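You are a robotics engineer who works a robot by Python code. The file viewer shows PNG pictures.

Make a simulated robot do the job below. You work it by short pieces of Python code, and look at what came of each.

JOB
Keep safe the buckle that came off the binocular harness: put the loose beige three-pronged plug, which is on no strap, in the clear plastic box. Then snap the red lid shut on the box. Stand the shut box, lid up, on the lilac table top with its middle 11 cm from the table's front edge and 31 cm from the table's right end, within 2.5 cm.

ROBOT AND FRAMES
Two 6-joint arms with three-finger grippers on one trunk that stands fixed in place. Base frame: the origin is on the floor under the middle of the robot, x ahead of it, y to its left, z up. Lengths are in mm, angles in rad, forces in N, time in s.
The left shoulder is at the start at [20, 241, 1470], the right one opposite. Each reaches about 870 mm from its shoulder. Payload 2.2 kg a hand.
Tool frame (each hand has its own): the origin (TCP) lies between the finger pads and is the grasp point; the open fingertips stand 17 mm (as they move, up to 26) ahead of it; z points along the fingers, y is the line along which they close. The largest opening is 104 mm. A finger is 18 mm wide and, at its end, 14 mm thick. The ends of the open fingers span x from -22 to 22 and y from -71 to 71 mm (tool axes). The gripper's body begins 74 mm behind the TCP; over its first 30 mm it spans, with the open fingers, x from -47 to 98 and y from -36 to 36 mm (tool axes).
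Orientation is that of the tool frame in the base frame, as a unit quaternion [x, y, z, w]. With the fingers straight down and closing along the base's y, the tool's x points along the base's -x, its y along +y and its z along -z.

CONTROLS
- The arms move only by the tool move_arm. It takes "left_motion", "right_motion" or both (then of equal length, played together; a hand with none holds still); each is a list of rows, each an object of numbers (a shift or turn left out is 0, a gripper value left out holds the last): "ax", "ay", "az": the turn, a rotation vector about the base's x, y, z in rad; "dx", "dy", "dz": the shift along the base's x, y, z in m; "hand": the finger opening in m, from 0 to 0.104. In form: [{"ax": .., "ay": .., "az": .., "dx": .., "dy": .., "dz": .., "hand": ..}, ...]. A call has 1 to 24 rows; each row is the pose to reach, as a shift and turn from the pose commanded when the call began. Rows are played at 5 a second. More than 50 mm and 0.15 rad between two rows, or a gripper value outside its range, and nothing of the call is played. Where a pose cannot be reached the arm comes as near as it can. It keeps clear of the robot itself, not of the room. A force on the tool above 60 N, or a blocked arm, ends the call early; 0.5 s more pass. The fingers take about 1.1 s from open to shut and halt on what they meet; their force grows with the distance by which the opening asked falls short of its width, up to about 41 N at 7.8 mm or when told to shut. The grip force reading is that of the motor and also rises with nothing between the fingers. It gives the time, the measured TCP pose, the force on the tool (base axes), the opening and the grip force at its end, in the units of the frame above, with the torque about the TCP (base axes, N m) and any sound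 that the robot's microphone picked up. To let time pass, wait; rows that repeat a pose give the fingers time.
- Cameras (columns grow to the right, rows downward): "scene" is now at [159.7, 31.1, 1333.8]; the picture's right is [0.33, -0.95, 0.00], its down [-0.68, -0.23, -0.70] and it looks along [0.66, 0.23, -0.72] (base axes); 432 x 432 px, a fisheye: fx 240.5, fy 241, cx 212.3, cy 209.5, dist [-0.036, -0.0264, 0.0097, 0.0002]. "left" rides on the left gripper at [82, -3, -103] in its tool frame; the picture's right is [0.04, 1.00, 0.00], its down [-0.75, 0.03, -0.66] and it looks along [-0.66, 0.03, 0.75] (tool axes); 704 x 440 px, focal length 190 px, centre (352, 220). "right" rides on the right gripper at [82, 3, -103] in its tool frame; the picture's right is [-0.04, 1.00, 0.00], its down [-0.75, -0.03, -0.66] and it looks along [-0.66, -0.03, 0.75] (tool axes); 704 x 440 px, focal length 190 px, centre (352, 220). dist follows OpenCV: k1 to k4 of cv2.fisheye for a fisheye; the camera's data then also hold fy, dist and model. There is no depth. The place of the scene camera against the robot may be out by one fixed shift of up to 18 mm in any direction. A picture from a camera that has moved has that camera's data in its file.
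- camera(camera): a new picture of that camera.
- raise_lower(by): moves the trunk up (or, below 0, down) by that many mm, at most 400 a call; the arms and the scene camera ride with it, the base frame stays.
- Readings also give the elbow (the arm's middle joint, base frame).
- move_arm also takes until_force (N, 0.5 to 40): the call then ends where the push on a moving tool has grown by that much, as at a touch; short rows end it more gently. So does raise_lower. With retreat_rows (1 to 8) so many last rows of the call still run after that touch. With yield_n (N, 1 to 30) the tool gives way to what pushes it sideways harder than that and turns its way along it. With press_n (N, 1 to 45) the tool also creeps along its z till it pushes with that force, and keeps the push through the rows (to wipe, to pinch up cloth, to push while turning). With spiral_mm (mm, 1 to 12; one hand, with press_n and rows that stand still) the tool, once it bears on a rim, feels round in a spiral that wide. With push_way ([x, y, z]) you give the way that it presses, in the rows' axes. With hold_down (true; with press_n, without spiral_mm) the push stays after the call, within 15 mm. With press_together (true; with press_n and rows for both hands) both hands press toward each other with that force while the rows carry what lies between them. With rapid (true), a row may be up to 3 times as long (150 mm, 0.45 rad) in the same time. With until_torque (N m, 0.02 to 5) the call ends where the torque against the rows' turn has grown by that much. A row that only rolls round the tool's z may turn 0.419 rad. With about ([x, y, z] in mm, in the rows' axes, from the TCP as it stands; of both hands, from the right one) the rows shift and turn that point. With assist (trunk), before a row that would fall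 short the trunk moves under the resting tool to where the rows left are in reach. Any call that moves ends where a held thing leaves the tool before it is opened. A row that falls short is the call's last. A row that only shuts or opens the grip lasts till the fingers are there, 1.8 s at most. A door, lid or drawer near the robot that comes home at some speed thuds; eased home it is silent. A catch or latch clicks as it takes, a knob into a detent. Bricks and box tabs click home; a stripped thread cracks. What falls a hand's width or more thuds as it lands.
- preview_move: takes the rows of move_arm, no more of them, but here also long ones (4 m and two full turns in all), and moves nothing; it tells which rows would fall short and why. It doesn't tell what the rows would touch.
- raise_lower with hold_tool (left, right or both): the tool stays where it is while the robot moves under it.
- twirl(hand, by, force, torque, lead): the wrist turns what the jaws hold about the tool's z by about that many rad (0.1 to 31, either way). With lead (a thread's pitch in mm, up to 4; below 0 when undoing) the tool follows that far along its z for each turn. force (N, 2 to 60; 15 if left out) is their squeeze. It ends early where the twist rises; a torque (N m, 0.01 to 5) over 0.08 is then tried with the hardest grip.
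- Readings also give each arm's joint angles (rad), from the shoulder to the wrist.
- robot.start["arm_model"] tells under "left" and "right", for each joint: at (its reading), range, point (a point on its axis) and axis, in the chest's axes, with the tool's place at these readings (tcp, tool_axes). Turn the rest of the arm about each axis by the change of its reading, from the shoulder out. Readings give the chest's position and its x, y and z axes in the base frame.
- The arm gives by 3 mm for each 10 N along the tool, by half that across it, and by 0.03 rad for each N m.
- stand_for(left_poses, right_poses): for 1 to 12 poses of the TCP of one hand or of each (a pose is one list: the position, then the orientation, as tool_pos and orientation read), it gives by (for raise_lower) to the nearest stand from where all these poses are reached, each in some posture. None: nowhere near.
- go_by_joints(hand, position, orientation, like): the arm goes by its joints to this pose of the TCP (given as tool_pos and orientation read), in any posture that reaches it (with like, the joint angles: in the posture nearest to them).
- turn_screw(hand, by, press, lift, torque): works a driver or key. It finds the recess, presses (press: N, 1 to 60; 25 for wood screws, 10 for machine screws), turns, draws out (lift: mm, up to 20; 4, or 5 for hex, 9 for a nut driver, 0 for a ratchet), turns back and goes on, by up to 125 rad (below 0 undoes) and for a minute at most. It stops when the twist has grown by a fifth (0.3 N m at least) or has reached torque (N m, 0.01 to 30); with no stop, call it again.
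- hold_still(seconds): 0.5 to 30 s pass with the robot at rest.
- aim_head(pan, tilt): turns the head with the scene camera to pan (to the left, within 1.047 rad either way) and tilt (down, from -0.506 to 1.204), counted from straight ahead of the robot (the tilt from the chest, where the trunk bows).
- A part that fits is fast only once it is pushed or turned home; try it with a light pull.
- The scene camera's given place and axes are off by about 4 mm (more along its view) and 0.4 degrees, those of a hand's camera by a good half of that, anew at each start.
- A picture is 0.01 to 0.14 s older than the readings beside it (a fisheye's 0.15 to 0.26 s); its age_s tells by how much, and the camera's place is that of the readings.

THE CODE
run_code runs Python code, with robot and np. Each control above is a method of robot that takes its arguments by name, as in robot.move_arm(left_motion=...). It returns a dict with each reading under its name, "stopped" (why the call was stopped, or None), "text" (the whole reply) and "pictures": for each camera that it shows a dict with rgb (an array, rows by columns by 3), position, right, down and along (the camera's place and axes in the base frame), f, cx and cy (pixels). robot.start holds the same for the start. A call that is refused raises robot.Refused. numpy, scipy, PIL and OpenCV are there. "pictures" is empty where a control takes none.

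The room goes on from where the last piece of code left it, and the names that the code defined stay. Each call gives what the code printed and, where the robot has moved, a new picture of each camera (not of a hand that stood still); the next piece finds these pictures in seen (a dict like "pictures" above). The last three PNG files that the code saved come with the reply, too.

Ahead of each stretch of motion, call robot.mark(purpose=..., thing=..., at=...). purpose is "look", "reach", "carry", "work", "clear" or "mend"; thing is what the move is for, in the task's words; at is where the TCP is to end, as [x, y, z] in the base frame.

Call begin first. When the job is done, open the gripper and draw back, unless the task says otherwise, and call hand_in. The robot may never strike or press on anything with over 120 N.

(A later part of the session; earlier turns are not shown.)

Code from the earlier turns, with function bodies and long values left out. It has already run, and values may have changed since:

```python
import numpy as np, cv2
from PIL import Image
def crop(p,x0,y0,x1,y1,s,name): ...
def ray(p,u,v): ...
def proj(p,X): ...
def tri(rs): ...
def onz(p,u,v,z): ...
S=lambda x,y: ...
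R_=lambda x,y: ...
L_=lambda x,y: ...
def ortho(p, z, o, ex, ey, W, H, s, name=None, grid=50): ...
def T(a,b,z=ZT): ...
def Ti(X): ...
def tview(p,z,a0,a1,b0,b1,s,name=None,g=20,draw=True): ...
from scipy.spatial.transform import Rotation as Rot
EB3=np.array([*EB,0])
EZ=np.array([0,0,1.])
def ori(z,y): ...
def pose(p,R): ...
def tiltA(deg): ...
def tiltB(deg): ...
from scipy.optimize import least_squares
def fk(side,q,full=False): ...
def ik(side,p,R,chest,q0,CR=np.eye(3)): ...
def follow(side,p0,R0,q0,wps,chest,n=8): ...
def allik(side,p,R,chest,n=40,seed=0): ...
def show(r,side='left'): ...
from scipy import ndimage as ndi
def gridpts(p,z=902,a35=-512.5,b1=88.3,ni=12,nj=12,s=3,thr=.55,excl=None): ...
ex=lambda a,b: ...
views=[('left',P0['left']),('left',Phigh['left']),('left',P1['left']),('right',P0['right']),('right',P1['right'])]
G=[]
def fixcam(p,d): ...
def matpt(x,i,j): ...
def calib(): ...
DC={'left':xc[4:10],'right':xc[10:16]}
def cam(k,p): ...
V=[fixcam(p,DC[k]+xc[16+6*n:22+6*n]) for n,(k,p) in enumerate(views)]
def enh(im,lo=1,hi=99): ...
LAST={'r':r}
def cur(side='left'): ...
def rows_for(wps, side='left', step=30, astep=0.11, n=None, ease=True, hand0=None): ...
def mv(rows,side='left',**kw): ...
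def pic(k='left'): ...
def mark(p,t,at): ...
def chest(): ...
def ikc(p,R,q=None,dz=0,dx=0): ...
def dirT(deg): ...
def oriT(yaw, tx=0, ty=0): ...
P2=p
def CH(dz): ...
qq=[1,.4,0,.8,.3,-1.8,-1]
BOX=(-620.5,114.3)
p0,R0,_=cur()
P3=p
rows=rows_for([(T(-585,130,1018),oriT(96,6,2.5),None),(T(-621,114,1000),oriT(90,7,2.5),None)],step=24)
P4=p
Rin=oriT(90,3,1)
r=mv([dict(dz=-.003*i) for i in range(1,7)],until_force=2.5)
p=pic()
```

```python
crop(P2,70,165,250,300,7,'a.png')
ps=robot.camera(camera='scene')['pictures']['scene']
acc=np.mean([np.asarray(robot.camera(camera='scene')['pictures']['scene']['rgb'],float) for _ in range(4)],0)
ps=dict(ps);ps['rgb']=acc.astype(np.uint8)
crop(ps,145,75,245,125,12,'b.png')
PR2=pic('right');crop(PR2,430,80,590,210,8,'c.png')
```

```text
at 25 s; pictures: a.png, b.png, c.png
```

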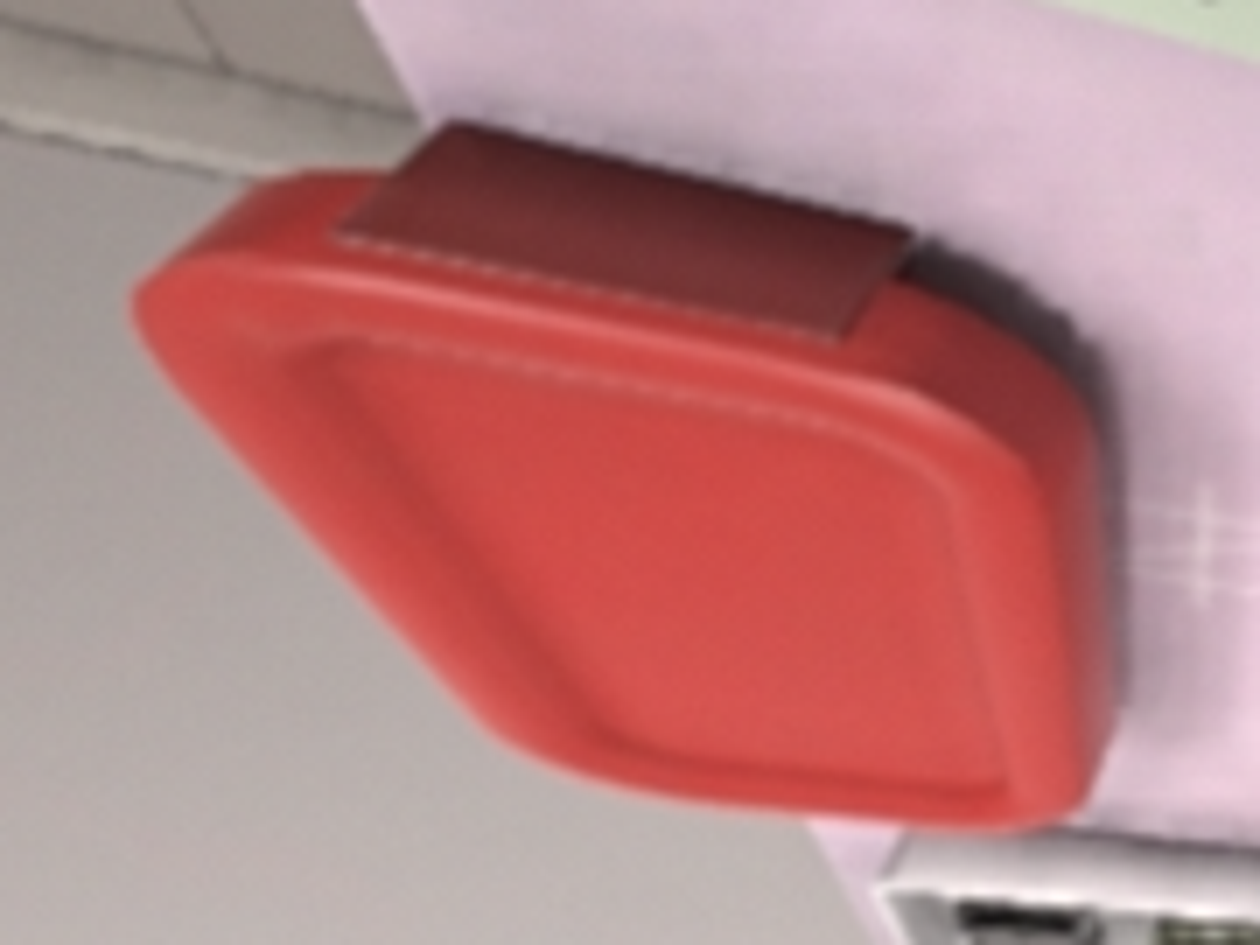

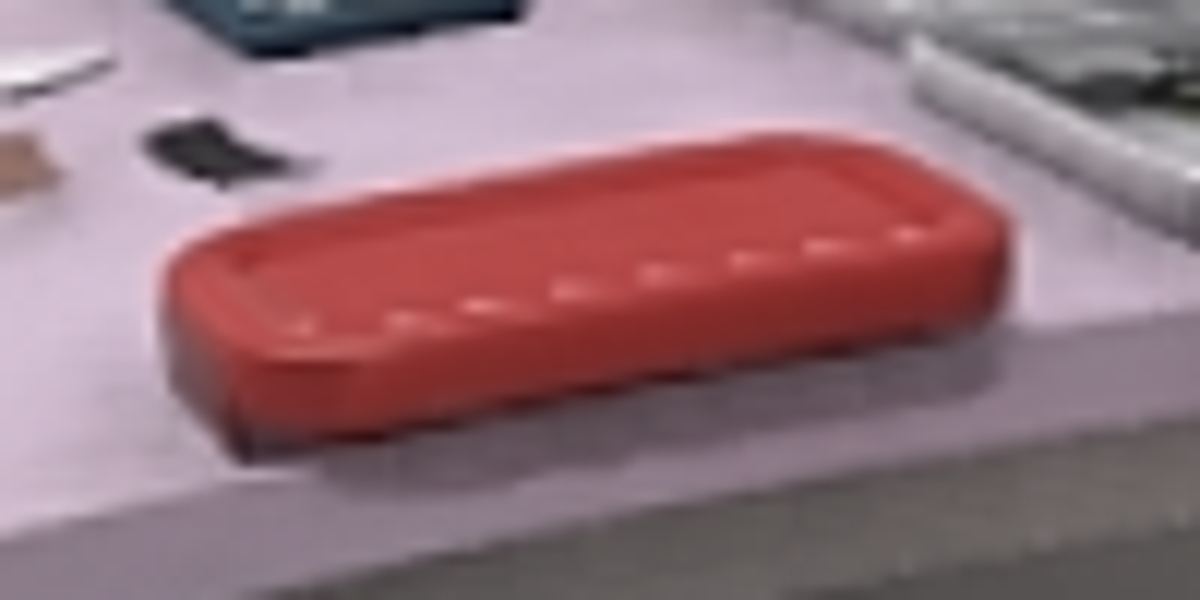

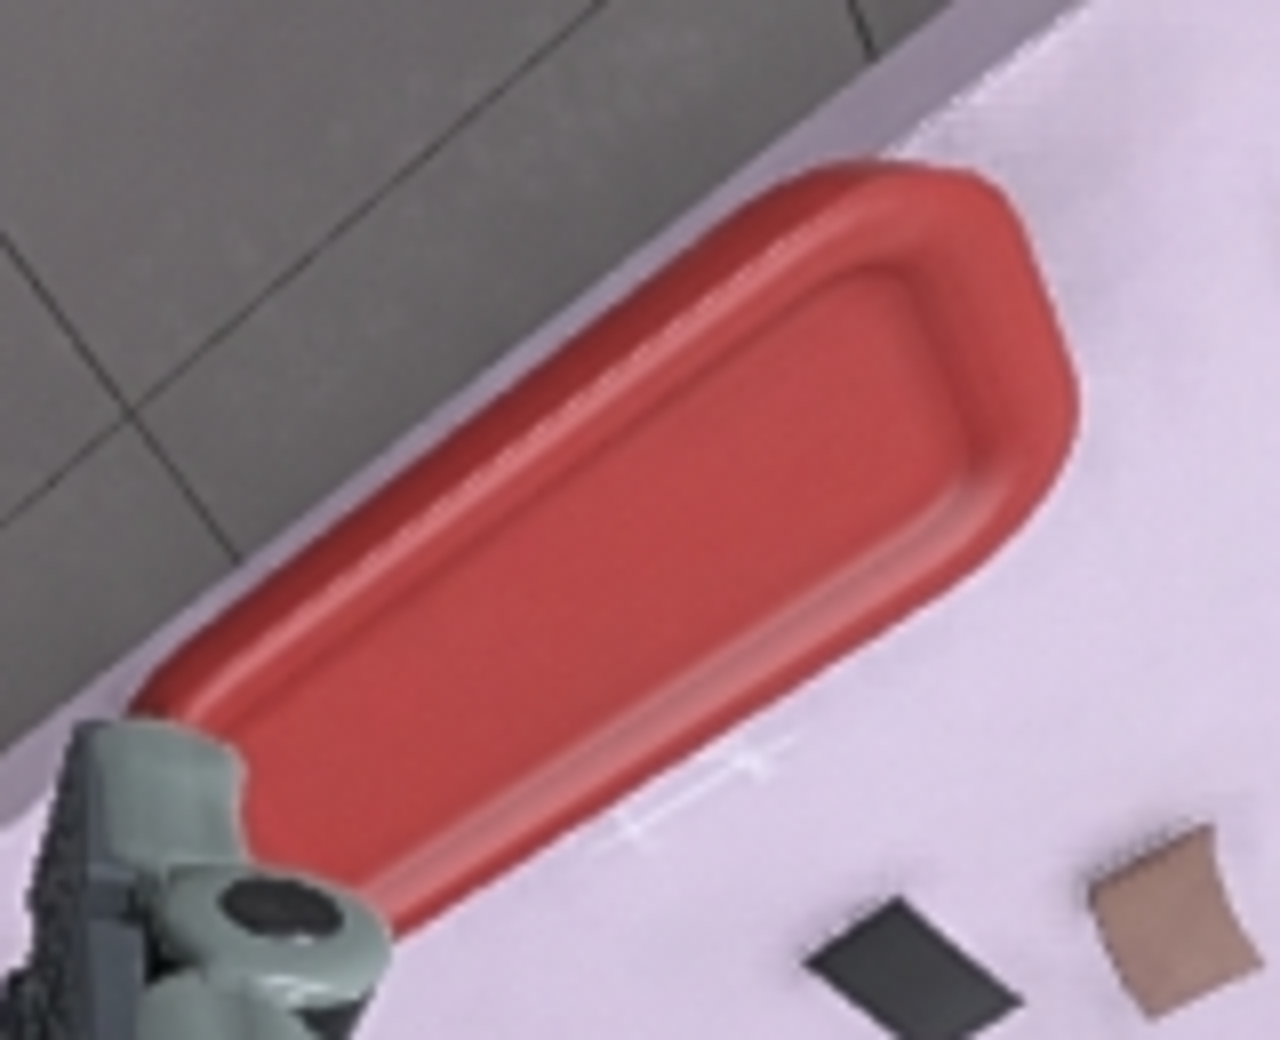

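```python
from scipy.spatial import ConvexHull
def rrect(L,W,rc,n=10):
    out=[]
    for k,(sx,sy) in enumerate([(1,1),(-1,1),(-1,-1),(1,-1)]):
        t=np.linspace(0,np.pi/2,n)+k*np.pi/2
        out.append(np.stack([sx*(L/2-rc)+rc*np.cos(t),sy*(W/2-rc)+rc*np.sin(t)],1))
    return np.vstack(out)
def lidlocal(L,W,rc,Hh,rr=3.):
    pts=[]
    for ins,z in [(0,-Hh),(0,-rr),(rr*.293,-rr*.293),(rr,0)]:
        q=rrect(L-2*ins,W-2*ins,rc-ins);pts.append(np.c_[q,np.full(len(q),z)])
    return np.vstack(pts)   # origin: middle of the top
def lidworld(x):
    a,b,yaw,zt,L,W,rc,Hh,rr=x
    R=Rot.from_euler('z',np.radians(yaw-45));return R.apply(lidlocal(L,W,rc,Hh,rr))+T(a,b,zt)
def rededge(p,up=4,drop_dark=True):
    im=cv2.resize(np.asarray(p['rgb']).astype(np.float32),None,fx=up,fy=up,interpolation=cv2.INTER_CUBIC)
    red=im[...,0]-im[...,1]
    m=((red>70)&(im[...,0]>1.7*im[...,1])&(im[...,2]>.75*im[...,1])).astype(np.uint8)
    n,lab,st,ce=cv2.connectedComponentsWithStats(m)
    return im,red,lab,st,ce
def edgepts(p,near,up=4):
    im,red,lab,st,ce=rededge(p,up);uv=proj(p,near)*up
    k=lab[int(uv[1]),int(uv[0])];m=(lab==k).astype(np.uint8)
    c=max(cv2.findContours(m,cv2.RETR_EXTERNAL,cv2.CHAIN_APPROX_NONE)[0],key=len)[:,0].astype(float)
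    cs=ndi.gaussian_filter1d(c,6,axis=0,mode='wrap');t=np.gradient(cs,axis=0);t/=np.linalg.norm(t,axis=1,keepdims=True)+1e-9
    nrm=np.stack([-t[:,1],t[:,0]],1)
    if np.mean(((cs-cs.mean(0))*nrm).sum(1))<0:nrm=-nrm
    s=np.arange(-3.5*up,3.5*up+.1,.5);out=[]
    for q,n in zip(cs[::6],nrm[::6]):
        xy=q+s[:,None]*n;col=np.stack([ndi.map_coordinates(im[...,j],[xy[:,1],xy[:,0]],order=1,mode='nearest') for j in range(3)],1)
        o=col[-6:].mean(0);i_=col[:6].mean(0)
        if o.mean()<95: continue
        lum=col@[.3,.59,.11];dl=(o-i_)@[.3,.59,.11]
        f=(lum-lum[:6].mean())/dl if dl>30 else ((col[:,0]-col[:,1])-(i_[0]-i_[1]))/((o[0]-o[1])-(i_[0]-i_[1]))
        j=np.argmax(f>.5)
        if j<1: continue
        ss=s[j-1]+.5*(.5-f[j-1])/(f[j]-f[j-1]);out.append((q+ss*n+.5)/up)
    return np.array(out)
def hulldist(uv,pts):
    h=ConvexHull(uv).equations;return (pts@h[:,:2].T+h[:,2]).max(1)
LV=[V[0],V[1],V[3],V[4],P2,P3,PR2]
LE=[edgepts(p,T(-345,40,921)) for p in LV]
def overlay(p,W3,E=None,pad=15,size=480):
    uv=proj(p,W3);uv=uv[np.isfinite(uv).all(1)];x0,y0=np.maximum(uv.min(0)-pad,0).astype(int);x1,y1=(uv.max(0)+pad).astype(int);n=max(x1-x0,y1-y0);s=size/n
    im=np.array(Image.fromarray(np.asarray(p['rgb']).astype(np.uint8)).crop((x0,y0,x0+n,y0+n)).resize((size,size),Image.BICUBIC))
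    h=uv[ConvexHull(uv).vertices];cv2.polylines(im,[(((h-[x0,y0])*s-.5)*16).astype(np.int32)],True,(0,255,0),1,cv2.LINE_AA,4)
    if E is not None:
        for e in E: cv2.circle(im,tuple(((e-[x0,y0])*s).astype(int)),1,(0,0,255),-1)
    return im
def fitlid(LV,LE,x0,free=range(9)):
    free=list(free);x0=np.array(x0,float)
    def res(y):
        x=x0.copy();x[free]=y;W3=lidworld(x);return np.concatenate([hulldist(proj(p,W3),e) for p,e in zip(LV,LE)])
    s=least_squares(res,x0[free],loss='cauchy',f_scale=.4);x=x0.copy();x[free]=s.x
    print('fit',x,'med',np.median(np.abs(s.fun)).round(2));return x
xl=fitlid(LV,LE,[-333,26.5,0,923,167,96,25,18,3])
ims=[overlay(p,lidworld(xl),e,size=400) for p,e in zip(LV,LE)];ims.append(ims[0]*0)
Image.fromarray(np.vstack([np.hstack(ims[:4]),np.hstack(ims[4:])])).save('a.png')
```

```text
fit [-333.67   25.44   -0.09  923.11  169.69   96.46   29.81   15.04   -0.76] med 0.29
at 25 s; pictures: a.png
```

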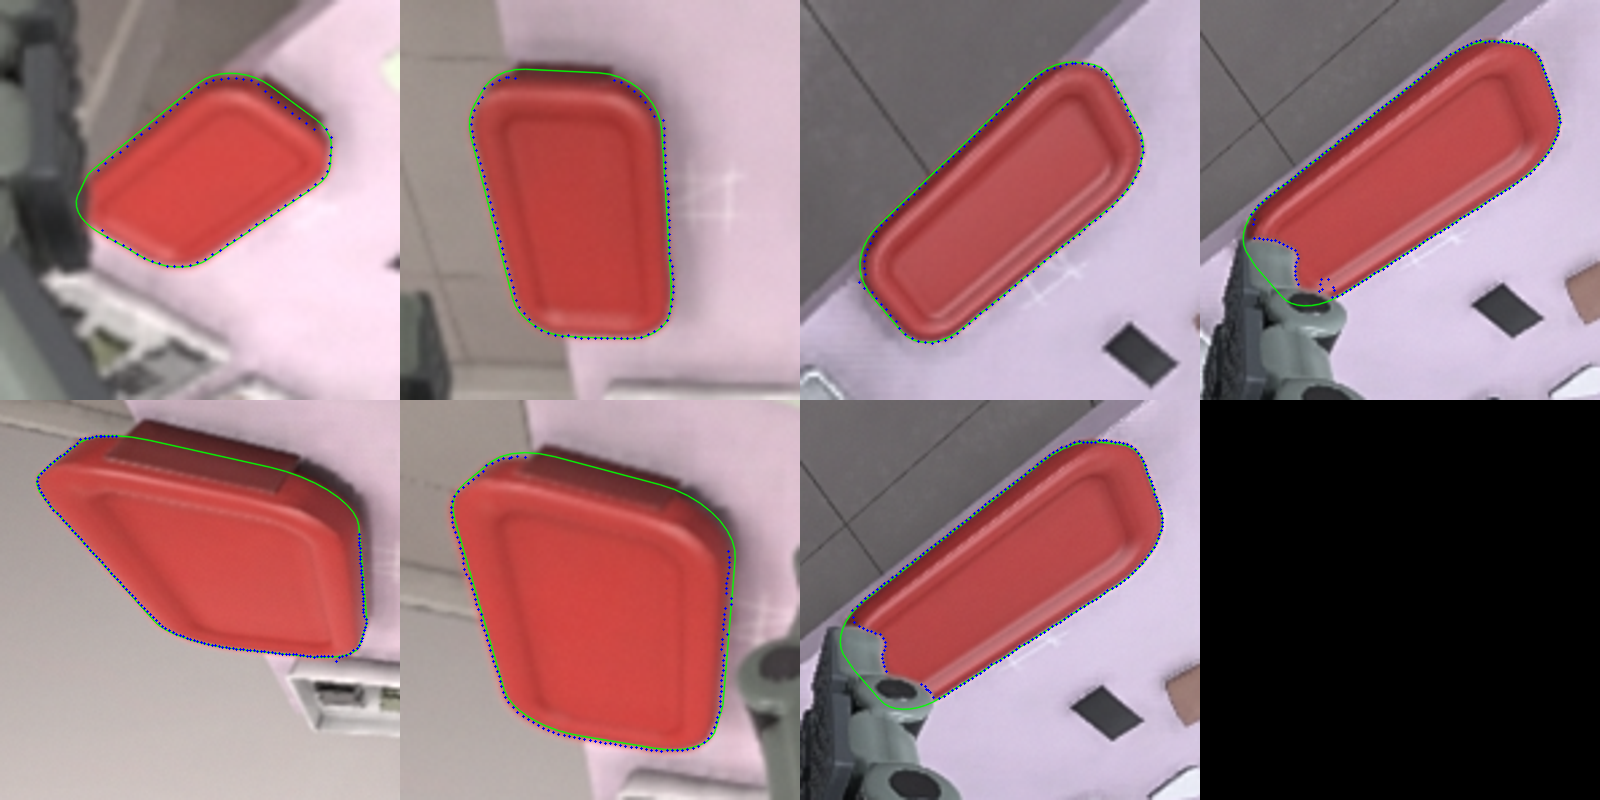

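```python
LID=(-333.7,25.4);BOX=(-620.3,115)
c0,CR0=chest()
def gp(ab,zc,yaw,t,back=12):
    R=oriT(yaw,t);return T(*ab,zc)-back*R.apply([0,0,1]),R
for dz in [-213,-240,-270]:
    c,CR=CH(dz)
    for t in [18,21,24]:
        s=f'{dz} {t}: '
        for nm,(p_,R) in [('lid',gp(LID,916,90,t)),('over',gp(BOX,990,180,t)),('on',gp(BOX,955,180,t)),('tgt',gp((-310,110),953,138,t)),('tgtup',gp((-310,110),980,138,t))]:
            q,e=ik('left',p_,R,c,qq,CR);s+=f'{nm} e{q[3]:.2f} w{q[5]:.2f} err{e:.1f} | '
        print(s)
```

```text
-213 18: lid e0.87 w-1.60 err0.0 | over e1.51 w-1.92 err0.0 | on e1.49 w-1.84 err0.0 | tgt e0.18 w-1.19 err6.7 | tgtup e0.18 w-1.24 err4.4 | 
-213 21: lid e0.93 w-1.59 err0.0 | over e1.56 w-1.89 err0.0 | on e1.54 w-1.81 err0.0 | tgt e0.30 w-1.21 err0.0 | tgtup e0.42 w-1.32 err0.0 | 
-213 24: lid e0.97 w-1.57 err0.0 | over e1.61 w-1.86 err0.0 | on e1.58 w-1.78 err0.0 | tgt e0.55 w-1.28 err0.0 | tgtup e0.61 w-1.35 err0.0 | 
-240 18: lid e0.94 w-1.68 err0.0 | over e1.54 w-1.98 err0.0 | on e1.52 w-1.90 err0.0 | tgt e0.18 w-1.25 err2.1 | tgtup e0.18 w-1.29 err0.6 | 
-240 21: lid e0.99 w-1.66 err0.0 | over e1.59 w-1.95 err0.0 | on e1.57 w-1.87 err0.0 | tgt e0.49 w-1.35 err0.0 | tgtup e0.53 w-1.42 err0.0 | 
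-240 24: lid e1.04 w-1.64 err0.0 | over e1.63 w-1.92 err0.0 | on e1.62 w-1.84 err0.0 | tgt e0.65 w-1.38 err0.0 | tgtup e0.68 w-1.43 err0.0 | 
-270 18: lid e1.00 w-1.76 err0.0 | over e1.57 w-2.01 err7.3 | on e1.55 w-1.97 err0.0 | tgt e0.37 w-1.40 err0.0 | tgtup e0.39 w-1.45 err0.0 | 
-270 21: lid e1.05 w-1.74 err0.0 | over e1.61 w-2.01 err2.0 | on e1.60 w-1.94 err0.0 | tgt e0.59 w-1.45 err0.0 | tgtup e0.61 w-1.50 err0.0 | 
-270 24: lid e1.10 w-1.71 err0.0 | over e1.65 w-1.99 err0.0 | on e1.65 w-1.91 err0.0 | tgt e0.73 w-1.46 err0.0 | tgtup e0.74 w-1.51 err0.0 |
at 25 s; pictures: none, as the robot has not moved
```

```python
p0,R0,_=cur()
mark('clear','loose beige three-pronged plug',T(-620,114,1000))
r=mv([dict(hand=.058),dict(hand=.062),dict(hand=.062,dz=.005),dict(hand=.062,dz=.02),dict(hand=.062,dz=.043,ax=-.02,ay=-.02),dict(hand=.062,dz=.068,ax=-.06,ay=-.05)])
P6=pic()
pg,RG=gp(LID,916.3,90,22);print(Ti(pg))
rows=rows_for([(T(-570,100,1010),oriT(90,12,1),80),(T(-400,42,998),oriT(90,20),104),(pg+[0,0,42],RG,104)],step=34)
print(len(rows),robot.preview_move(left_motion=rows)['text'])
mark('reach','red lid',pg)
r=mv(rows)
P7=pic()
tview(P6,959,-690,-540,10,220,4,'a.png',g=10)
Image.fromarray(overlay(P7,lidworld(xl),size=900)).save('b.png')
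```

```text
stopped None t 26.6
  tool_pos [544.6, 513.3, 999.1]
  orientation [0.383, 0.922, -0.022, 0.06]
  contact_force [-0.2, -0.2, 0.4]
  torque [0.0, 0.0, 0.0]
  opening 62.5
  finger_force 0.1
  joint angles [0.817, 0.651, 0.0, 1.218, 0.623, -1.981, -0.976]
  table [-622.04  113.77  999.1 ] chest [8.9, -0.3, 1259.0] [[0.9994, 0.0, -0.0348], [0.0, 1.0, -0.0001], [0.0348, 0.0001, 0.9994]]
[-338.19   25.4   927.43]
11 every row is in reach
stopped None t 29.3
  tool_pos [683.0, 249.2, 971.6]
  orientation [0.375, 0.907, -0.07, 0.178]
  contact_force [0.4, 0.5, 0.0]
  torque [-0.03, -0.01, 0.0]
  opening 103.7
  finger_force 0.1
  joint angles [0.965, 0.119, 0.0, 1.018, 0.36, -1.682, -0.782]
  table [-337.43   24.89  971.6 ] chest [8.9, -0.3, 1259.0] [[0.9994, 0.0, -0.0347], [0.0, 1.0, -0.0001], [0.0347, 0.0001, 0.9994]]
at 29 s; pictures: scene, left, a.png, b.png
```

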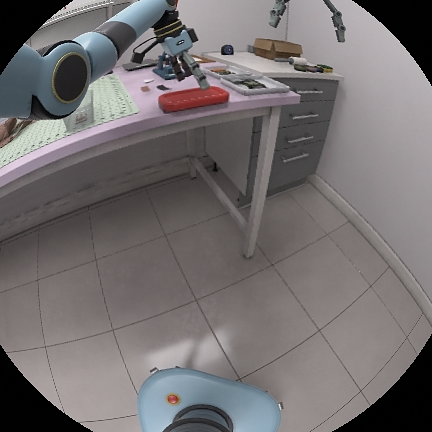

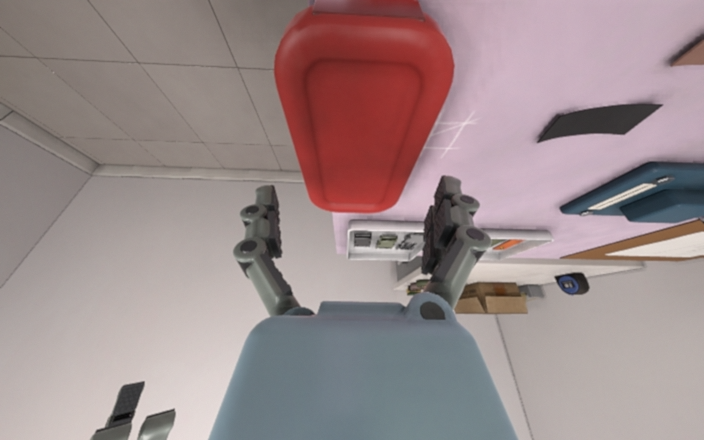

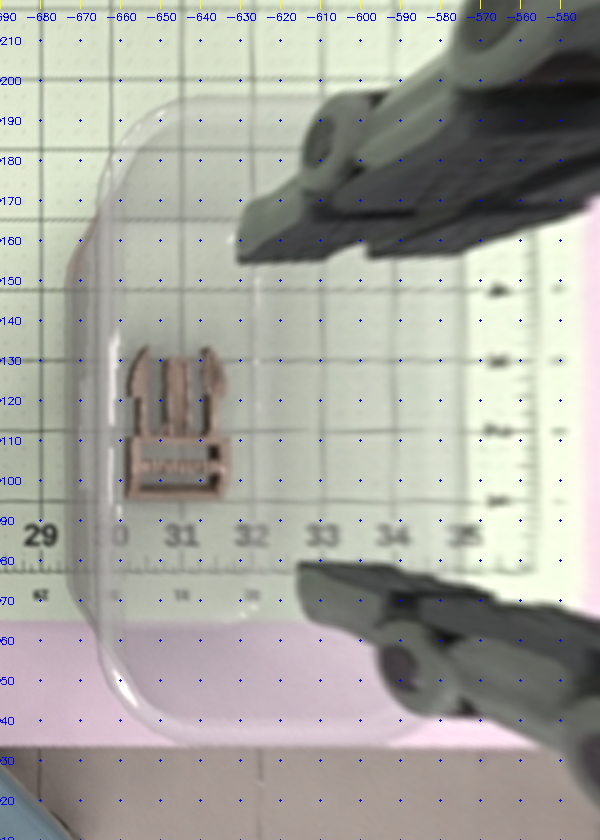

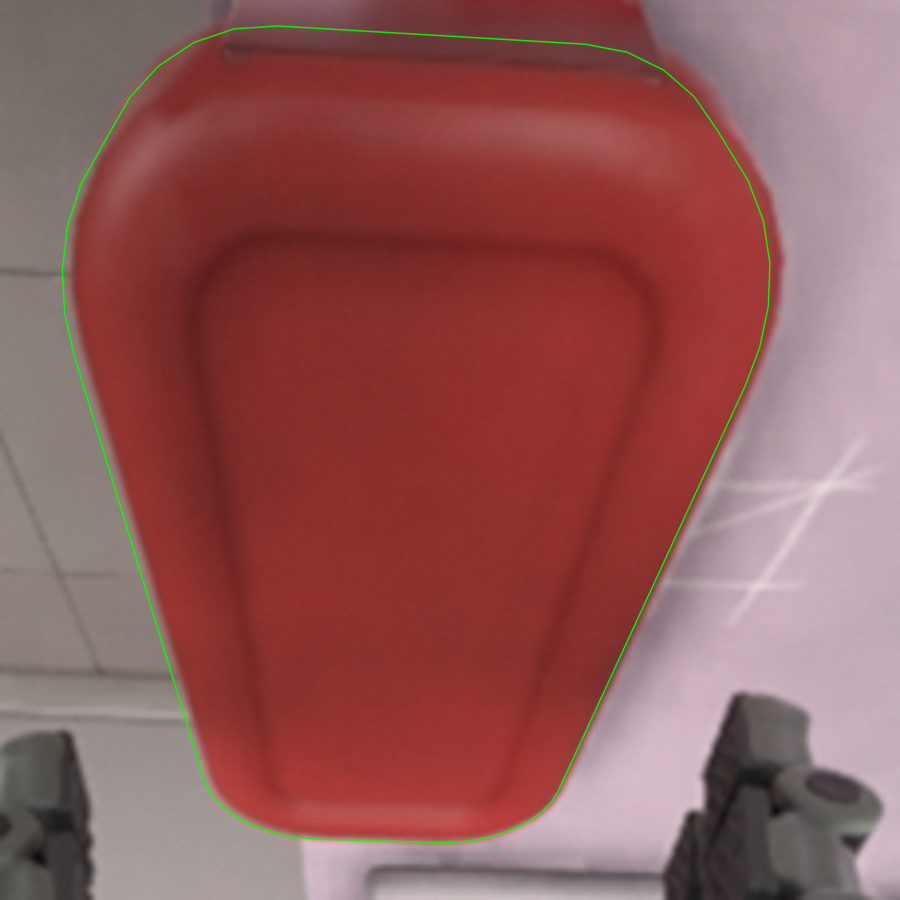

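```python
def unfix(p,d):
    M2=np.stack([p['right'],p['down'],p['along']],1);M=M2@Rot.from_rotvec(d[3:]).as_matrix().T
    q=dict(p);q['position']=np.array(p['position'])-M@d[:3];q['right'],q['down'],q['along']=M.T;return q
raw={n:unfix(globals()[n],DC['left']) for n in ['P2','P3','P4','P5','P6','P7']};rawR2=unfix(PR2,DC['right'])
for n in ['P2','P3','P4','P5','P6']:
    g=gridpts(globals()[n],z=901,a35=-510.8,b1=86.7,ni=13,nj=13,excl=lambda a,b:(-680<a<-545 and b<230))
    if len(g)>5:
        g=g[np.abs(g[:,4:]-np.median(g[:,4:],0)).max(1)<2.5]
        print(n,len(g),np.median(g[:,4:],0),g[:,4:].std(0));views.append(('left',raw[n]));G.append(g)
xc=calib();DC={'left':xc[4:10],'right':xc[10:16]}
V=[fixcam(p,DC[k]+xc[16+6*n:22+6*n]) for n,(k,p) in enumerate(views)]
for n in raw: globals()[n]=cam('left',raw[n])
PR2=cam('right',rawR2)
E7=edgepts(P7,T(-345,30,921))
LV=[V[0],V[1],V[3],V[4],P2,P3,PR2,P7]
xl=fitlid(LV,LE+[E7],[-333,26.5,0,923,169,96,28,16,2],free=range(8))
x7=fitlid([P7],[E7],xl,free=[0,1,2,5])
print(r['left_orientation'],RG.as_quat())
```

```text
P2 37 [-1.48  0.99] [0.18 0.12]
P3 49 [ 0.73 -0.56] [0.33 0.29]
P4 57 [-1.26  0.52] [0.22 0.16]
P5 52 [-1.52  0.27] [0.31 0.25]
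P6 60 [-0.3   0.18] [0.26 0.47]
mat [-510.72   87.15] -0.06208417436673261 901.9196050948236 sd [1.13 0.82 1.75] 
L [-1.01  0.93 -0.65] [ 0.01 -0.05 -0.05] 
R [-0.49 -1.24 -4.23] [-0.11 -0.5   0.26] med res 0.12406804172118768
[[-0.04  0.08  0.   -0.02 -0.01  0.01]
 [ 0.01 -0.02  0.15 -0.02 -0.02  0.01]
 [ 0.58 -0.15 -1.57  0.04  0.09  0.01]
 [-0.01 -0.14 -0.16  0.05  0.06 -0.05]
 [ 0.    0.11  0.11 -0.07 -0.16  0.08]
 [-0.99 -0.08  0.44 -0.04  0.01 -0.03]
 [ 1.63 -1.32  0.02  0.02 -0.03  0.03]
 [-0.31  0.2  -0.04 -0.02 -0.02 -0.01]
 [ 0.36  0.44  0.3   0.02 -0.02 -0.02]
 [-0.81  0.05 -1.26  0.03  0.03 -0.01]]
fit [-333.9    26.86   -0.18  925.21  171.61   98.04   31.74   16.65    2.  ] med 0.3
fit [-333.72   27.03   -0.06  925.21  171.61   98.19   31.74   16.65    2.  ] med 0.17
[0.375, 0.907, -0.07, 0.178] [ 0.38  0.91 -0.07  0.18]
at 29 s; pictures: none, as the robot has not moved
```

```python
def toolpts(r_,pts):
    return Rot.from_quat(r_['left_orientation']).apply(np.array(pts,float))+np.array(r_['left_tool_pos'])
def drawlines(p,lines,box,s,name=None,col=(0,255,0)):
    x0,y0,x1,y1=box
    im=np.array(Image.fromarray(np.asarray(p['rgb']).astype(np.uint8)).crop(box).resize(((x1-x0)*s,(y1-y0)*s),Image.BICUBIC))
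    for L in lines:
        uv=proj(p,L);uv=uv[np.isfinite(uv).all(1)]
        cv2.polylines(im,[(((uv-[x0,y0])*s-.5)*16).astype(np.int32)],False,col,1,cv2.LINE_AA,4)
    if name:Image.fromarray(im).save(name)
    return im
h=r['left_opening']/2
lines=[toolpts(r,[(9,-h,-12),(9,-h,17),(-9,-h,17),(-9,-h,-12)]),toolpts(r,[(22,h,-12),(22,h,17),(4,h,17),(4,h,-12)]),toolpts(r,[(-4,h,-12),(-4,h,17),(-22,h,17),(-22,h,-12)])]
a=drawlines(P7,lines,(235,165,305,275),9);b=drawlines(P7,lines,(410,165,480,275),9)
Image.fromarray(np.hstack([a,b])).save('a.png')
Rm=Rot.from_quat(r['left_orientation']);print(Rm.inv().apply(P7['position']-np.array(r['left_tool_pos'])),Rm.inv().apply(T(x7[0],x7[1],916)-np.array(r['left_tool_pos'])), Rm.inv().apply(-EZ))
```

```text
[  80.73   -4.45 -104.84] [17.43  1.77 52.94] [ 0.38 -0.01  0.93]
at 29 s; pictures: a.png
```

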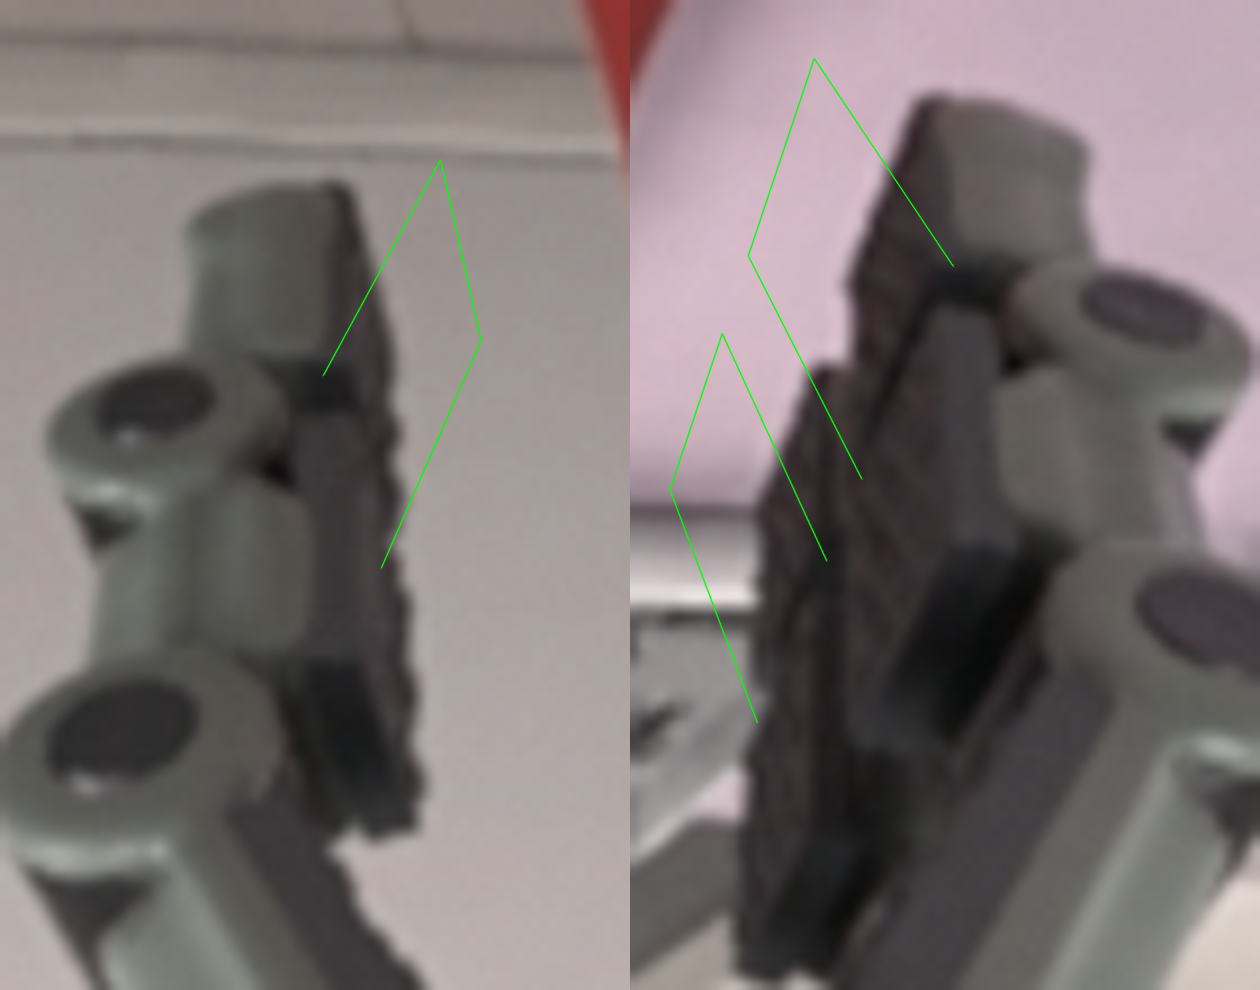

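```python
def toolcam(p,r_):
    Rm=Rot.from_quat(r_['left_orientation']);q=dict(p)
    q['position']=Rm.inv().apply(p['position']-np.array(r_['left_tool_pos']))
    for k in ['right','down','along']:q[k]=Rm.inv().apply(p[k])
    return q
TC=toolcam(P7,r)
def profile(rgb,s=6):
    q=dict(TC);q['rgb']=rgb
    ys,zs=np.meshgrid(np.arange(-90,90,1/s),np.arange(-60,35,1/s))
    X=np.stack([np.where(ys<0,9.,22.),ys,zs],-1);uv=proj(q,X).astype(np.float32)
    im=cv2.remap(np.asarray(rgb).astype(np.uint8),uv[...,0]-.5,uv[...,1]-.5,cv2.INTER_CUBIC)
    im=(255*(im/255.)**.7).astype(np.uint8)
    for y in range(-80,90,10):
        cv2.putText(im,str(y),((y+90)*s-10,12),0,.4,(0,0,255),1)
        for z in range(-50,35,10):cv2.circle(im,((y+90)*s,(z+60)*s),1,(255,0,0),-1)
    for z in range(-50,35,10):cv2.putText(im,str(z),(0,(z+60)*s+4),0,.4,(0,0,255),1)
    return im
Image.fromarray(np.vstack([profile(P7['rgb']),profile(P2['rgb'])])).save('a.png')
Image.fromarray(np.vstack([profile(P6['rgb']),profile(P4['rgb'])])).save('b.png')
```

```text
at 29 s; pictures: a.png, b.png
```

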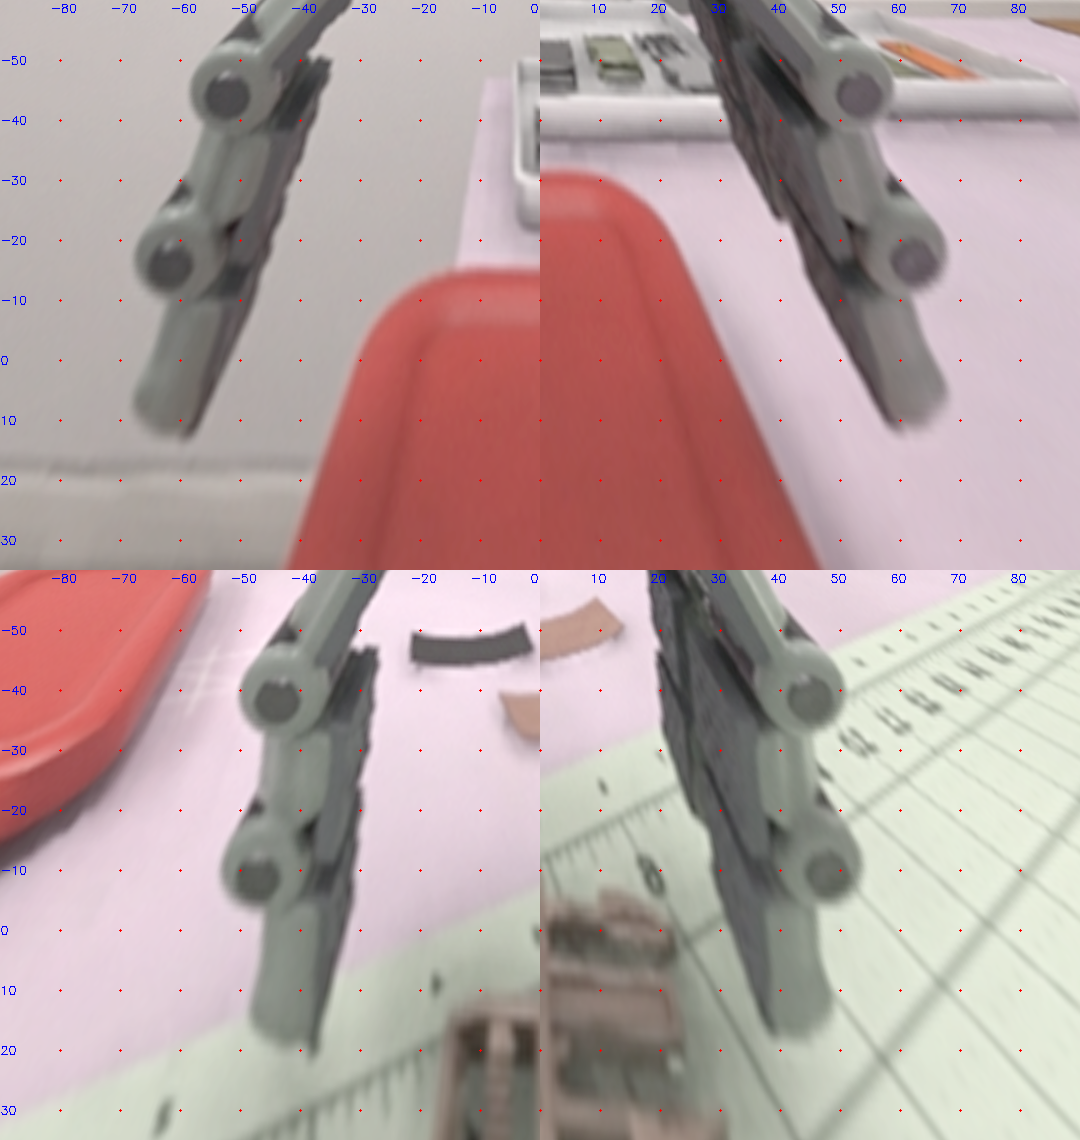

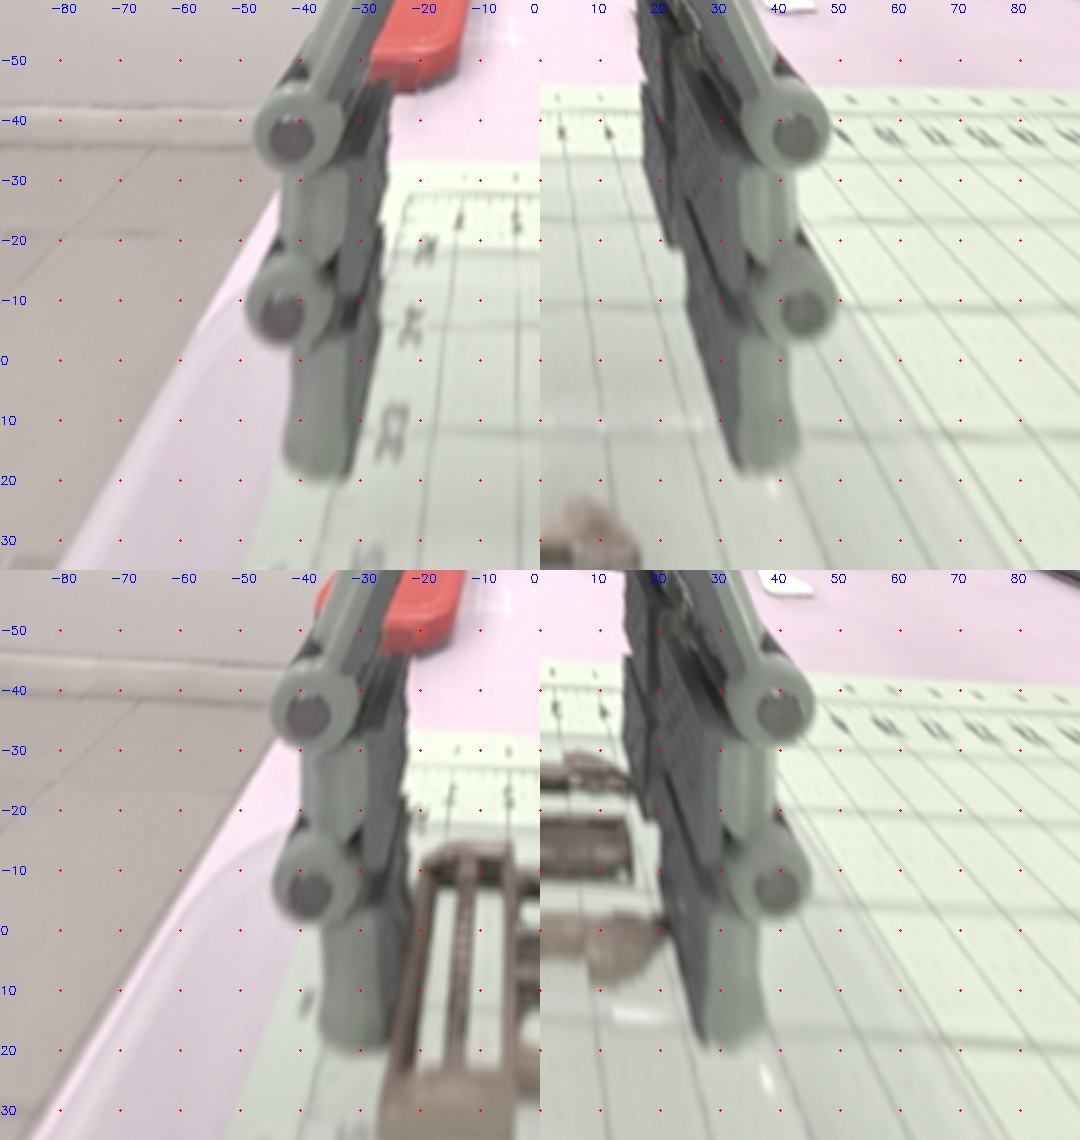

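```python
pg=T(-333.3,26.6,928.3)
mark('reach','red lid',pg)
r=mv(rows_for([(pg,RG,None)],step=9,ease=False),until_force=5)
P8=pic();E8=edgepts(P8,T(-370,27,921))
x8=fitlid([P8],[E8],xl,free=[0,1,2,3])
Rm=Rot.from_quat(r['left_orientation']);print(Rm.inv().apply(T(x8[0],x8[1],921)-np.array(r['left_tool_pos'])))
```

```text
stopped None t 31.4
  tool_pos [687.2, 249.9, 927.2]
  orientation [0.375, 0.907, -0.075, 0.176]
  contact_force [-0.2, -0.3, 0.0]
  torque [-0.03, 0.0, 0.01]
  opening 103.7
  finger_force 0.0
  joint angles [0.949, 0.115, 0.0, 0.908, 0.365, -1.567, -0.822]
  table [-334.95   28.35  927.2 ] chest [9.0, -0.2, 1259.0] [[0.9994, 0.0, -0.0348], [0.0, 1.0, -0.0001], [0.0348, 0.0001, 0.9994]]
fit [-333.42   26.09    0.11  925.35  171.61   98.04   31.74   16.65    2.  ] med 0.25
[ 0.91 -2.24  6.33]
at 31 s; pictures: scene, left
```

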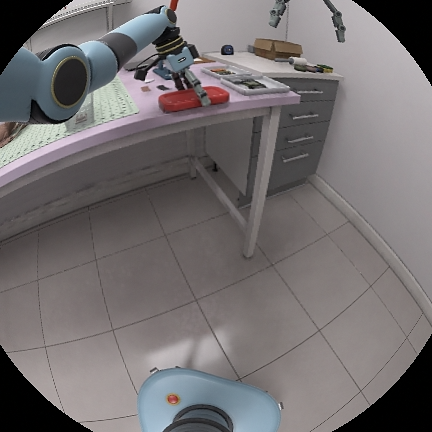

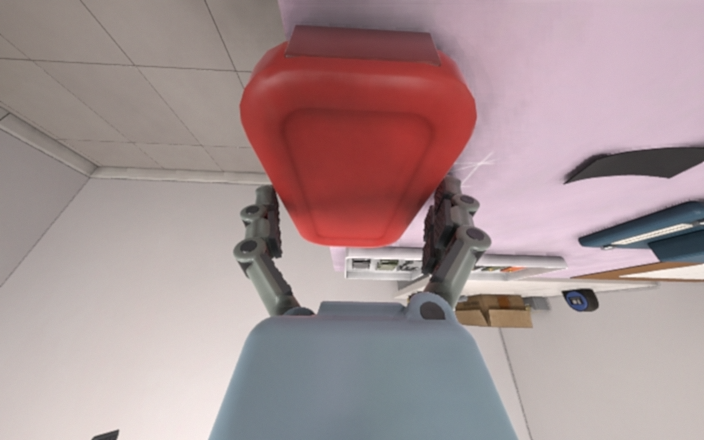

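```python
d=-1.3*EB3/1e3
rows=[dict(dx=d[0],dy=d[1],dz=.0007,hand=h) for h in (.098,.093,.089,.089)]
r=mv(rows)
P9=pic();E9=edgepts(P9,T(-370,27,921))
x9=fitlid([P9],[E9],xl,free=[0,1,2,3])
Image.fromarray(profile(P9['rgb'])).save('a.png')
```

```text
stopped None t 32.7
  tool_pos [686.7, 248.3, 928.0]
  orientation [0.375, 0.907, -0.076, 0.176]
  contact_force [0.6, 0.3, 0.6]
  torque [0.0, -0.01, -0.05]
  opening 97.8
  finger_force 39.9
  joint angles [0.946, 0.113, 0.0, 0.913, 0.363, -1.571, -0.819]
  table [-334.18   26.87  928.  ] chest [8.9, -0.2, 1259.0] [[0.9994, 0.0, -0.0348], [0.0, 1.0, -0.0001], [0.0348, 0.0001, 0.9994]]
fit [-333.28   27.3     0.71  925.93  171.61   98.04   31.74   16.65    2.  ] med 0.39
at 33 s; pictures: scene, left, a.png
```

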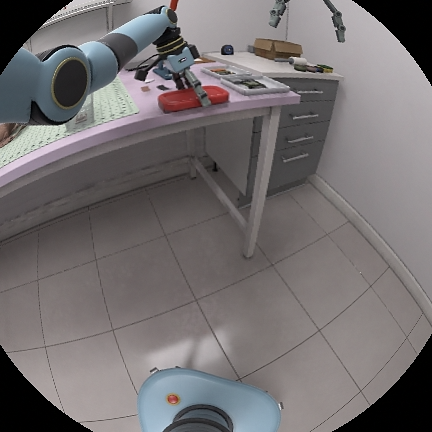

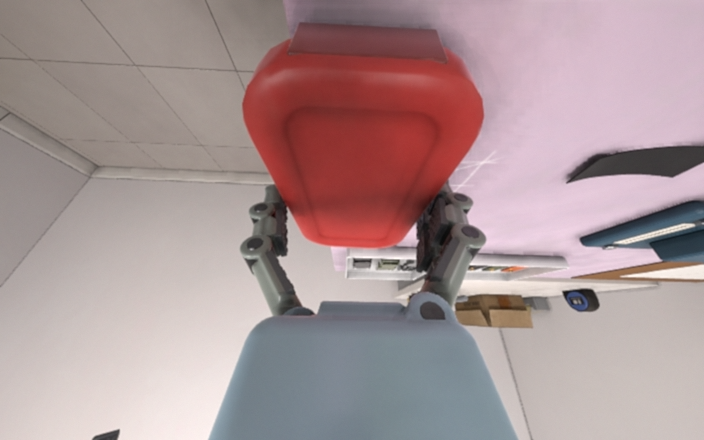

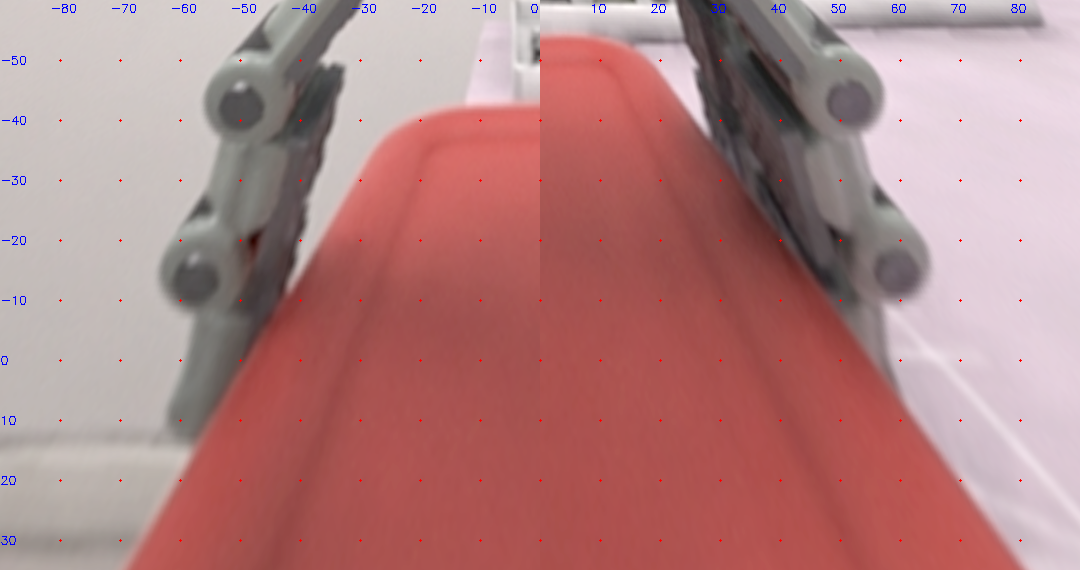

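```python
def lidfit6(p,E,x0,dims):
    loc=lidlocal(*dims)
    def W(x): return (Rot.from_euler('z',np.radians(x[3]-45))*Rot.from_euler('yx',np.radians(x[4:6]))).apply(loc)+T(*x[:3])
    s=least_squares(lambda x:hulldist(proj(p,W(x)),E),x0,loss='cauchy',f_scale=.4)
    print('lid a,b,z,yaw,pitch,roll',s.x,'med',np.median(np.abs(s.fun)).round(2));return s.x,W(s.x)
dims=xl[4:]
print('on table');y8,_=lidfit6(P8,E8,[-333,26,925,0,0,0],dims);y9,_=lidfit6(P9,E9,[-333,26,925,0,0,0],dims)
r9=r
p0,R0,_=cur()
mark('carry','red lid',T(*BOX,968))
r=mv(rows_for([(p0+[0,0,12],R0,None),(T(-345,42,965),RG,None)],step=13))
P10=pic();r10=r
Image.fromarray(np.abs(P10['rgb'].astype(int)-P9['rgb']).astype(np.uint8)).save('a.png')
```

```text
on table
lid a,b,z,yaw,pitch,roll [-333.38   26.07  925.33    0.09    0.08    0.02] med 0.25
lid a,b,z,yaw,pitch,roll [-332.89   26.18  925.8     0.51    0.13    1.64] med 0.27
stopped None t 33.9
  tool_pos [688.8, 266.7, 964.1]
  orientation [0.375, 0.907, -0.076, 0.176]
  contact_force [0.0, -0.5, 0.0]
  torque [0.0, 0.03, 0.0]
  opening 97.8
  finger_force 39.6
  joint angles [0.997, 0.148, 0.0, 0.93, 0.387, -1.644, -0.819]
  table [-345.7    41.37  964.1 ] chest [8.9, -0.1, 1259.0] [[0.9994, 0.0, -0.0347], [0.0, 1.0, -0.0002], [0.0347, 0.0002, 0.9994]]
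at 34 s; pictures: scene, left, a.png
```

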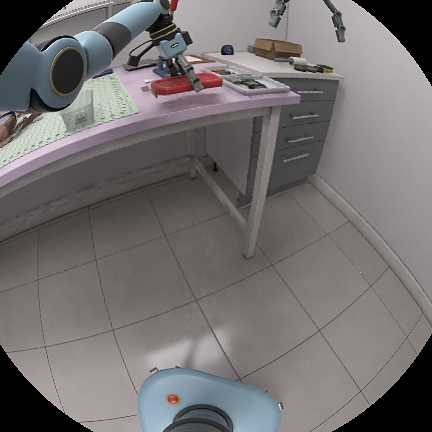

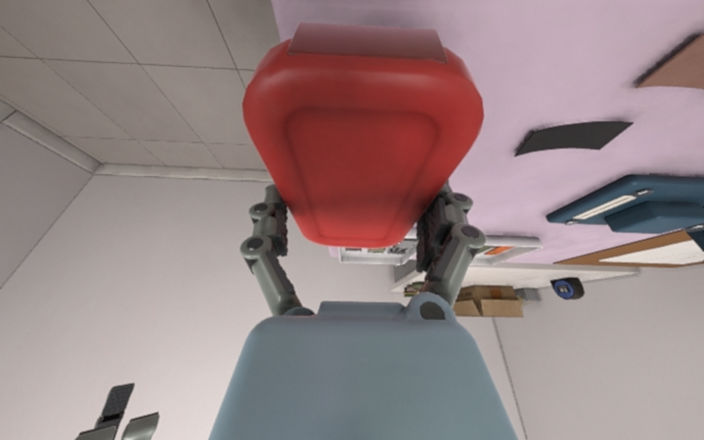

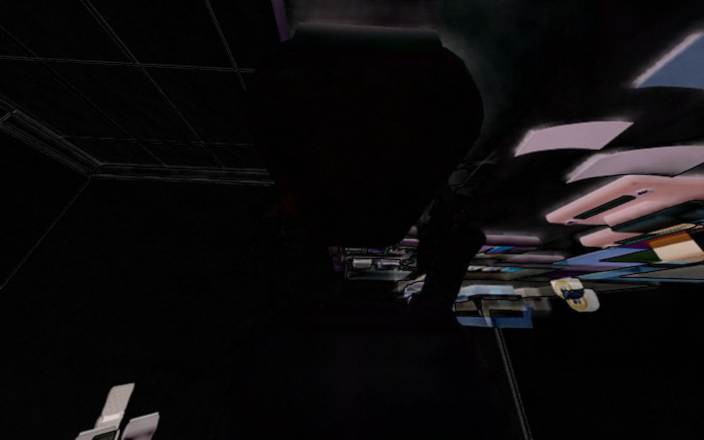

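```python
ZR=960.5
ims=[tview(V[i],ZR,-680,-560,22,208,4,g=10) for i in (2,7,9)]
Image.fromarray(np.hstack(ims)).save('a.png')
ims=[tview(V[i],ZR,-680,-560,22,208,4,g=10) for i in (5,6,8)]
Image.fromarray(np.hstack(ims)).save('b.png')
for i in (2,5,6,7,8,9):print(i,Ti(V[i]['position']))
```

```text
2 [-628.    123.69 1104.91]
5 [-594.69  126.5  1038.51]
6 [-602.5   125.48 1127.99]
7 [-713.88  104.13 1093.64]
8 [-707.19  108.1  1032.69]
9 [-716.44  109.16 1093.5 ]
at 34 s; pictures: a.png, b.png
```

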